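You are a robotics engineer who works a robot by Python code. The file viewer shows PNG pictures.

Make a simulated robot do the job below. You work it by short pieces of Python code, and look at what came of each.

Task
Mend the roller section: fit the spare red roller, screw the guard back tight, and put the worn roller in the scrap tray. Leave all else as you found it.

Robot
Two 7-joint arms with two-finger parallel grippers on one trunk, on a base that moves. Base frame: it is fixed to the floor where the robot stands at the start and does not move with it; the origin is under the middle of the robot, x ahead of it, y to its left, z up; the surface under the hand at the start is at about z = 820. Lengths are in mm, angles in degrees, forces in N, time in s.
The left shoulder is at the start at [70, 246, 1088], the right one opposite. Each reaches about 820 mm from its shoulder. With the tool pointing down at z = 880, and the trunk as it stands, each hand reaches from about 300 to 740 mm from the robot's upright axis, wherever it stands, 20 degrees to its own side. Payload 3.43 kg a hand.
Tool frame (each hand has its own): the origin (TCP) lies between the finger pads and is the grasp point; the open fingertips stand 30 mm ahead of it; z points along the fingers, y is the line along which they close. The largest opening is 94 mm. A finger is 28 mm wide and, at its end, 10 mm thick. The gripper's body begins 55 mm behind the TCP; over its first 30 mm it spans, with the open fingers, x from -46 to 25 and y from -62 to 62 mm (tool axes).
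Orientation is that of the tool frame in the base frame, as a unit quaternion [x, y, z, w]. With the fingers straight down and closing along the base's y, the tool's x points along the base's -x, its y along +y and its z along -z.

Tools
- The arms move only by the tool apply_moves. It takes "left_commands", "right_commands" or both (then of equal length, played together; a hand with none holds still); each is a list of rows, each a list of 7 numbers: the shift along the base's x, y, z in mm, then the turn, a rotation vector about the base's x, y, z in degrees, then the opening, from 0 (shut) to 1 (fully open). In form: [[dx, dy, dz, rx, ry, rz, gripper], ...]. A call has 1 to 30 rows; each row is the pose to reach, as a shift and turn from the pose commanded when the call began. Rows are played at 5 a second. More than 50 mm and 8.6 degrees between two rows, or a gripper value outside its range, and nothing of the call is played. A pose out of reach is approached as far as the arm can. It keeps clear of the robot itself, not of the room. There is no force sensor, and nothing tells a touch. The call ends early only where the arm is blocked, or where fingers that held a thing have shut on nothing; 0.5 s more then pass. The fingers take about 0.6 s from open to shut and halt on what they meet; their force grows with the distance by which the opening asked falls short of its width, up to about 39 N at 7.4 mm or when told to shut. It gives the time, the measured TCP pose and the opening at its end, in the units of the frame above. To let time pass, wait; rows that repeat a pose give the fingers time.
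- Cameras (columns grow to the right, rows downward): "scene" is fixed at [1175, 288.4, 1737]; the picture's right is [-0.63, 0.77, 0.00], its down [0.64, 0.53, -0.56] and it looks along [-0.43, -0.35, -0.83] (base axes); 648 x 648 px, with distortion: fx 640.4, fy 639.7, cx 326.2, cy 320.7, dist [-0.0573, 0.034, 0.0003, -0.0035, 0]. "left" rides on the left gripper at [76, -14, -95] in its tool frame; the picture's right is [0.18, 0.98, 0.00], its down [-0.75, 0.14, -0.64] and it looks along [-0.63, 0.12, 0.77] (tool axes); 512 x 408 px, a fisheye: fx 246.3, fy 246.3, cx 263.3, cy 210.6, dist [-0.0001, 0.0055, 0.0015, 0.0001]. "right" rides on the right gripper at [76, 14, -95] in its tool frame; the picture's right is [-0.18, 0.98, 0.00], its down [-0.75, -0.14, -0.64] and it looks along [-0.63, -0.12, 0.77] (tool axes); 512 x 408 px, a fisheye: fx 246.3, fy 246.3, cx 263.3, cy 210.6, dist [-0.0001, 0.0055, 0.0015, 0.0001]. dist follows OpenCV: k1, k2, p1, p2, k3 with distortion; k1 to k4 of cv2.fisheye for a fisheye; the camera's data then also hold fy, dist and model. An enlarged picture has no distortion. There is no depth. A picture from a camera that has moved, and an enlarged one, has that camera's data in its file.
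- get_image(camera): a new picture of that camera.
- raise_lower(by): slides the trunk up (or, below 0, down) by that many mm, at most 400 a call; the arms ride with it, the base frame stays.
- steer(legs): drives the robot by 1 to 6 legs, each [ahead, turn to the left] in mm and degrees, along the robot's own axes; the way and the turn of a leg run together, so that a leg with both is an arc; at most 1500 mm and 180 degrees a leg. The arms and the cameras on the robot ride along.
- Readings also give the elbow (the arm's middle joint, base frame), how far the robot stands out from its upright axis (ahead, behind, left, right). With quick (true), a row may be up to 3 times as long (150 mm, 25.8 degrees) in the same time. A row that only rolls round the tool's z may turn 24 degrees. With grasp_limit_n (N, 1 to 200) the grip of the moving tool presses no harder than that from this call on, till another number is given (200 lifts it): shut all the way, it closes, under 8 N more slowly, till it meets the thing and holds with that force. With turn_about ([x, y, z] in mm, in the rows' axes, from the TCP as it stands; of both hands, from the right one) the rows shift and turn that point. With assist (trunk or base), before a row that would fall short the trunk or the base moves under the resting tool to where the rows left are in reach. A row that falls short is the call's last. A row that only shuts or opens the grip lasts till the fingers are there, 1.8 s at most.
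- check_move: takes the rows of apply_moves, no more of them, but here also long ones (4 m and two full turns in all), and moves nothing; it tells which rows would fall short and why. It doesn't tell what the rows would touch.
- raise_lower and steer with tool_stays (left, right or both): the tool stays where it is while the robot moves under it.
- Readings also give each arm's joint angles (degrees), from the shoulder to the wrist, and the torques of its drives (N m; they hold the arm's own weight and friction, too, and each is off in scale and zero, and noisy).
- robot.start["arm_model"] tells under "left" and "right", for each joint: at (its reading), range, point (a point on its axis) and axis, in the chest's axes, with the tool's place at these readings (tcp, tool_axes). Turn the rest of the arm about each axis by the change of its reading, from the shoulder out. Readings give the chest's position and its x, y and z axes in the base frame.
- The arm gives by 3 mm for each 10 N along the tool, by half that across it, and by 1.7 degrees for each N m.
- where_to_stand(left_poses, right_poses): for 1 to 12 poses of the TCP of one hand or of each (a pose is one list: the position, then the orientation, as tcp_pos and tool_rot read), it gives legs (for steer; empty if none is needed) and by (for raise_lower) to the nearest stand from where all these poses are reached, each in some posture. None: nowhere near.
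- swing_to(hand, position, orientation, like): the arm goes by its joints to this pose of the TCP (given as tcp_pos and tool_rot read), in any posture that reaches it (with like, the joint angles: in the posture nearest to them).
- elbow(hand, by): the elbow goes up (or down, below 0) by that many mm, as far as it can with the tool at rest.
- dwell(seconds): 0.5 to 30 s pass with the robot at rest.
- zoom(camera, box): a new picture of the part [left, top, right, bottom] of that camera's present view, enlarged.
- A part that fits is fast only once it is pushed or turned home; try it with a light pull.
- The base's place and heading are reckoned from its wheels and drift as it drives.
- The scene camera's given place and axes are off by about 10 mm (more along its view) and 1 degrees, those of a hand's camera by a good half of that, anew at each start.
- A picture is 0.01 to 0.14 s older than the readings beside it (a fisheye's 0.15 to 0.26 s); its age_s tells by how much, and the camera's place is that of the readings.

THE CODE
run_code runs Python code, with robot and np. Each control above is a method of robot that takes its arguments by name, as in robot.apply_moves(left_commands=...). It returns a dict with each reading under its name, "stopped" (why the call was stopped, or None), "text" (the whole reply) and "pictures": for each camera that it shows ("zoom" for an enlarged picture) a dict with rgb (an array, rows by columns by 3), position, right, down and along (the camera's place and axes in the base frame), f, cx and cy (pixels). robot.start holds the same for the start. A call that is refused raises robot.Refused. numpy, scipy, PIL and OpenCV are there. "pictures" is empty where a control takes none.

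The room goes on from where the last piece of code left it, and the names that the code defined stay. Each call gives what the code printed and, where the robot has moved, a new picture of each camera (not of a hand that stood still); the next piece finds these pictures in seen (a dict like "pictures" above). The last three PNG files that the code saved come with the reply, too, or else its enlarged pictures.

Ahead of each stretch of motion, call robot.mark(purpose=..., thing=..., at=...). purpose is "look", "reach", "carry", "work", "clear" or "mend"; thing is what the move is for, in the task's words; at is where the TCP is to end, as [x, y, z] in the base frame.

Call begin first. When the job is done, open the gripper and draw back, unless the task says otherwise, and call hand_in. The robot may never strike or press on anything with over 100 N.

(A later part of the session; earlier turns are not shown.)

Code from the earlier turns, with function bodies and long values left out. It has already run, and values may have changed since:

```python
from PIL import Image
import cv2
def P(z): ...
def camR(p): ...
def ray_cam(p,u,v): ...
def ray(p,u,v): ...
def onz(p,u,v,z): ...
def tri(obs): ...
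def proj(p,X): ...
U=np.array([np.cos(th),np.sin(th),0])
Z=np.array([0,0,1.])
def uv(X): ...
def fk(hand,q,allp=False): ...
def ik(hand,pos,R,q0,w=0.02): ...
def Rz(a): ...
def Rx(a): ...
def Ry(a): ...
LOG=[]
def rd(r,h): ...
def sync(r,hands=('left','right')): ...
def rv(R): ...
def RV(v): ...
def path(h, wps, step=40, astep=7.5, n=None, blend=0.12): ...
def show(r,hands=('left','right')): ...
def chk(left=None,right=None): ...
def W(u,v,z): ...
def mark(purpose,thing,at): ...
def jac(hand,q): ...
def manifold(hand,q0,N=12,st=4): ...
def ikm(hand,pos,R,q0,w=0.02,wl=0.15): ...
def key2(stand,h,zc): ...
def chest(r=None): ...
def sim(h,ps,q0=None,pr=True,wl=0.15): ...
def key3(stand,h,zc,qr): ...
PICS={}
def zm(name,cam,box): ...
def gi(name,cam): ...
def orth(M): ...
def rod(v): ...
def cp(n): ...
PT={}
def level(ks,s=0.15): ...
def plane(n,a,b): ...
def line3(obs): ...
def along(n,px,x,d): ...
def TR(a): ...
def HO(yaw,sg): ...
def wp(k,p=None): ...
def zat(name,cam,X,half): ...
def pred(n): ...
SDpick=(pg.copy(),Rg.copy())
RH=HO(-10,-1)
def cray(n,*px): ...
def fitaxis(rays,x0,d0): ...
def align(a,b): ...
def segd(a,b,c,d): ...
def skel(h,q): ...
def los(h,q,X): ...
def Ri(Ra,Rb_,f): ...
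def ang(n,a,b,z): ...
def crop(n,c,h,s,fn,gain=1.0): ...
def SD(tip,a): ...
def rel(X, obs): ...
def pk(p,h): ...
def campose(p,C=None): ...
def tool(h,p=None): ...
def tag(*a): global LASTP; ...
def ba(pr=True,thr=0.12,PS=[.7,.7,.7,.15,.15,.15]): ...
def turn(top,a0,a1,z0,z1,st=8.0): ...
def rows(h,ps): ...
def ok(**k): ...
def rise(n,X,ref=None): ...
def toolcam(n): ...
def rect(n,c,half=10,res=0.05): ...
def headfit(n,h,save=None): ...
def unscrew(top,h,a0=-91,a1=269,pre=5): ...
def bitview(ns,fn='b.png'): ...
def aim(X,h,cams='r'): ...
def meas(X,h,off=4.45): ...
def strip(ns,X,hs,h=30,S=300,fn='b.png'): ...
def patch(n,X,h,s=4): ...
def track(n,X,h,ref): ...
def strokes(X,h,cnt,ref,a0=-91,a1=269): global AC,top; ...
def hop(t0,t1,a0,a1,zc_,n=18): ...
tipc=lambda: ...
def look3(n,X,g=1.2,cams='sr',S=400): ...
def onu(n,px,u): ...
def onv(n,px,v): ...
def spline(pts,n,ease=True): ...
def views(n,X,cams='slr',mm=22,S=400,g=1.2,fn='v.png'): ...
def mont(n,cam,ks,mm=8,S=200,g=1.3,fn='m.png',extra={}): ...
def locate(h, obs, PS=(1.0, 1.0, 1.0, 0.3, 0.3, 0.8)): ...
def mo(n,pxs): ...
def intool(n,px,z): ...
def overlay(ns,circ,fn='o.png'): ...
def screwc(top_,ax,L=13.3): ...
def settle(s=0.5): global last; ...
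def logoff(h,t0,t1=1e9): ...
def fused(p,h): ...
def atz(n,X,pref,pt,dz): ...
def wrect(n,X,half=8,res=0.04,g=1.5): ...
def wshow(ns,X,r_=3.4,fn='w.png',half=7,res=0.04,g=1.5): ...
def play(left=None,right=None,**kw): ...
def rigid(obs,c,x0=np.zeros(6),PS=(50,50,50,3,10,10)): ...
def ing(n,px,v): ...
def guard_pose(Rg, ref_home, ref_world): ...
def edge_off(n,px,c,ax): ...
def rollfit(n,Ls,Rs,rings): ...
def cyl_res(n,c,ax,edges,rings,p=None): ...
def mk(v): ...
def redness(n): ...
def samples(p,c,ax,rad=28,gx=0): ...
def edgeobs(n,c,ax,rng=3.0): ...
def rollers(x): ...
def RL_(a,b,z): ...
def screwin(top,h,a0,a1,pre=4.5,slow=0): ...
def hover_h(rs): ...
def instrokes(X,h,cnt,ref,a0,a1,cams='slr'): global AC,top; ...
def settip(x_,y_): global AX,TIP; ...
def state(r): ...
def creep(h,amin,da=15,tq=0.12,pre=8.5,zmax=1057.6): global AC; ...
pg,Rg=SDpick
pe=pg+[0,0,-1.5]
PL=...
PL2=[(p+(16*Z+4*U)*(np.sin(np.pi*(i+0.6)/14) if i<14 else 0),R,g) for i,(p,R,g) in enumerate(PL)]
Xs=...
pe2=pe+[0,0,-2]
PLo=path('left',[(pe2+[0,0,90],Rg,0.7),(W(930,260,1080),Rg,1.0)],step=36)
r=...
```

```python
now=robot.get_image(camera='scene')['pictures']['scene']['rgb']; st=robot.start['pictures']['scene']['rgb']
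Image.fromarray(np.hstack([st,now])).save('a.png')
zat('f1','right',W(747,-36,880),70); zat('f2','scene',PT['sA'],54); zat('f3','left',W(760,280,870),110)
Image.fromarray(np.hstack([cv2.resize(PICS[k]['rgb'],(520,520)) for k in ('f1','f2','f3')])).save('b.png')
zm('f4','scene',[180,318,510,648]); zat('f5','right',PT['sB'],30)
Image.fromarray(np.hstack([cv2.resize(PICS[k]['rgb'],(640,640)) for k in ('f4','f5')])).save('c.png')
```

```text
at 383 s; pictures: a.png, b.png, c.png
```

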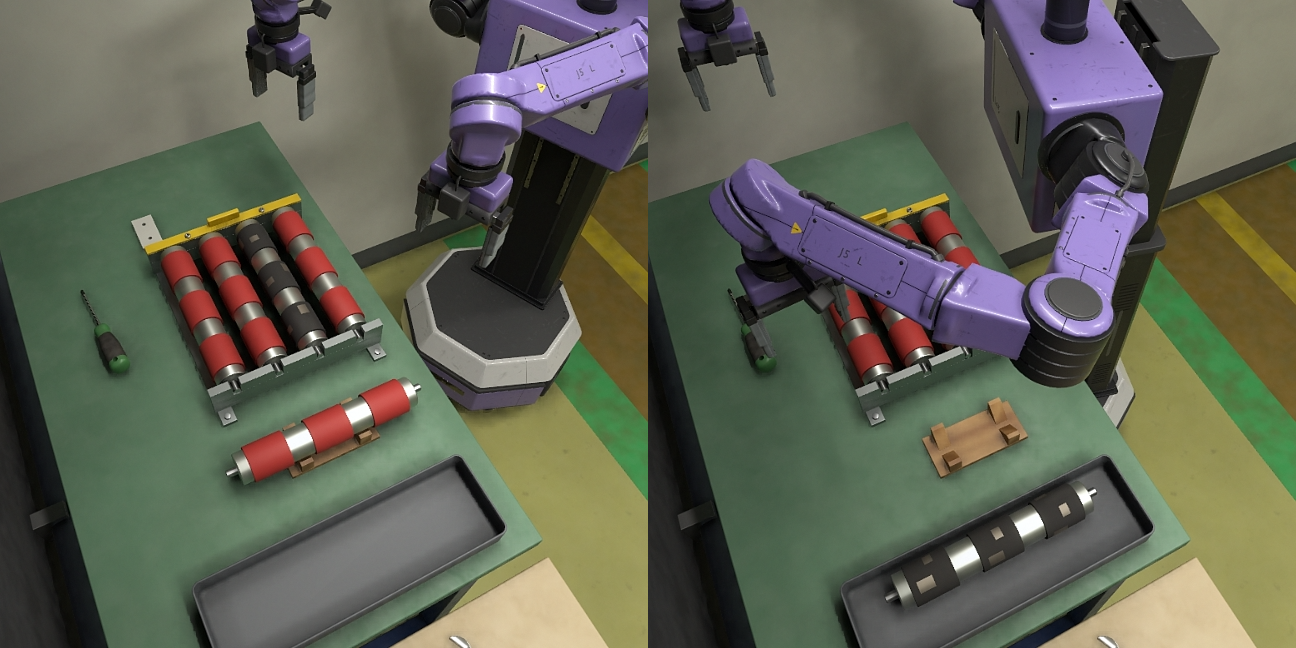

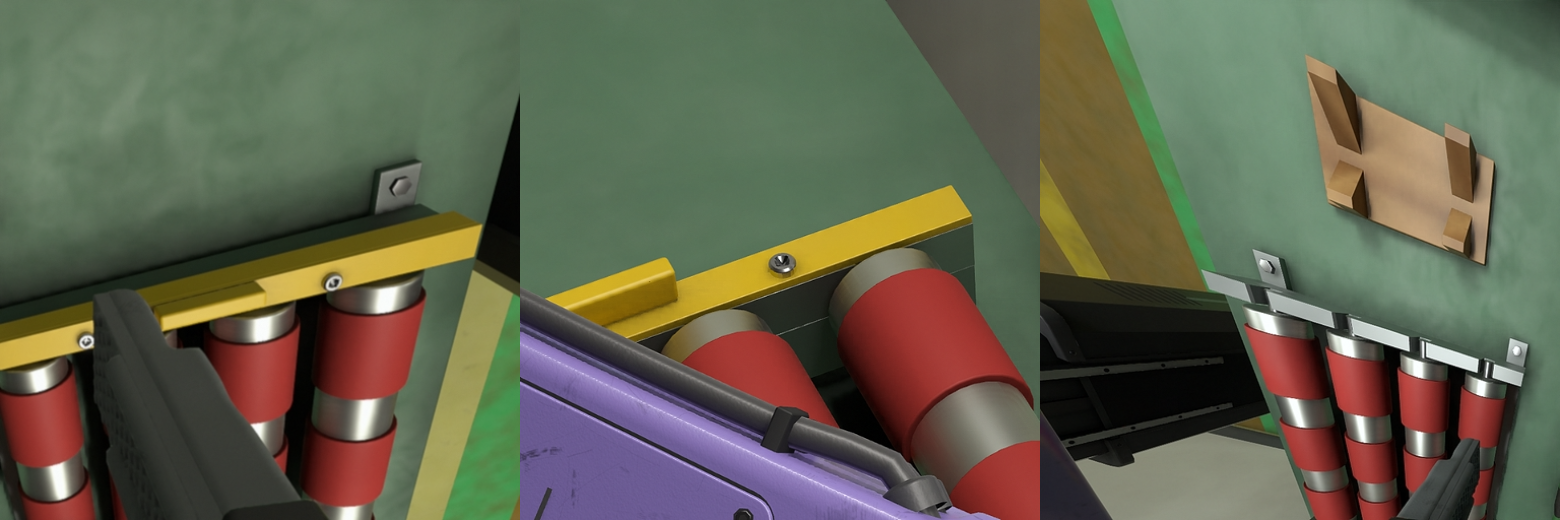

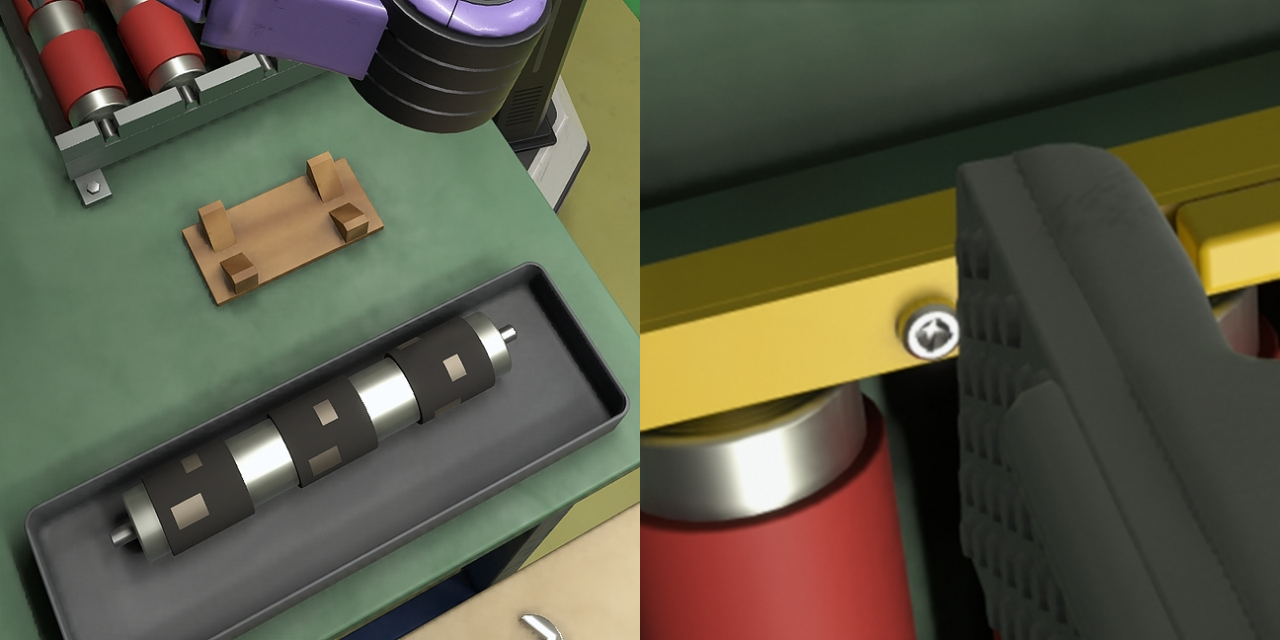

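Request:
hand_in()

```text
Handed in.
```

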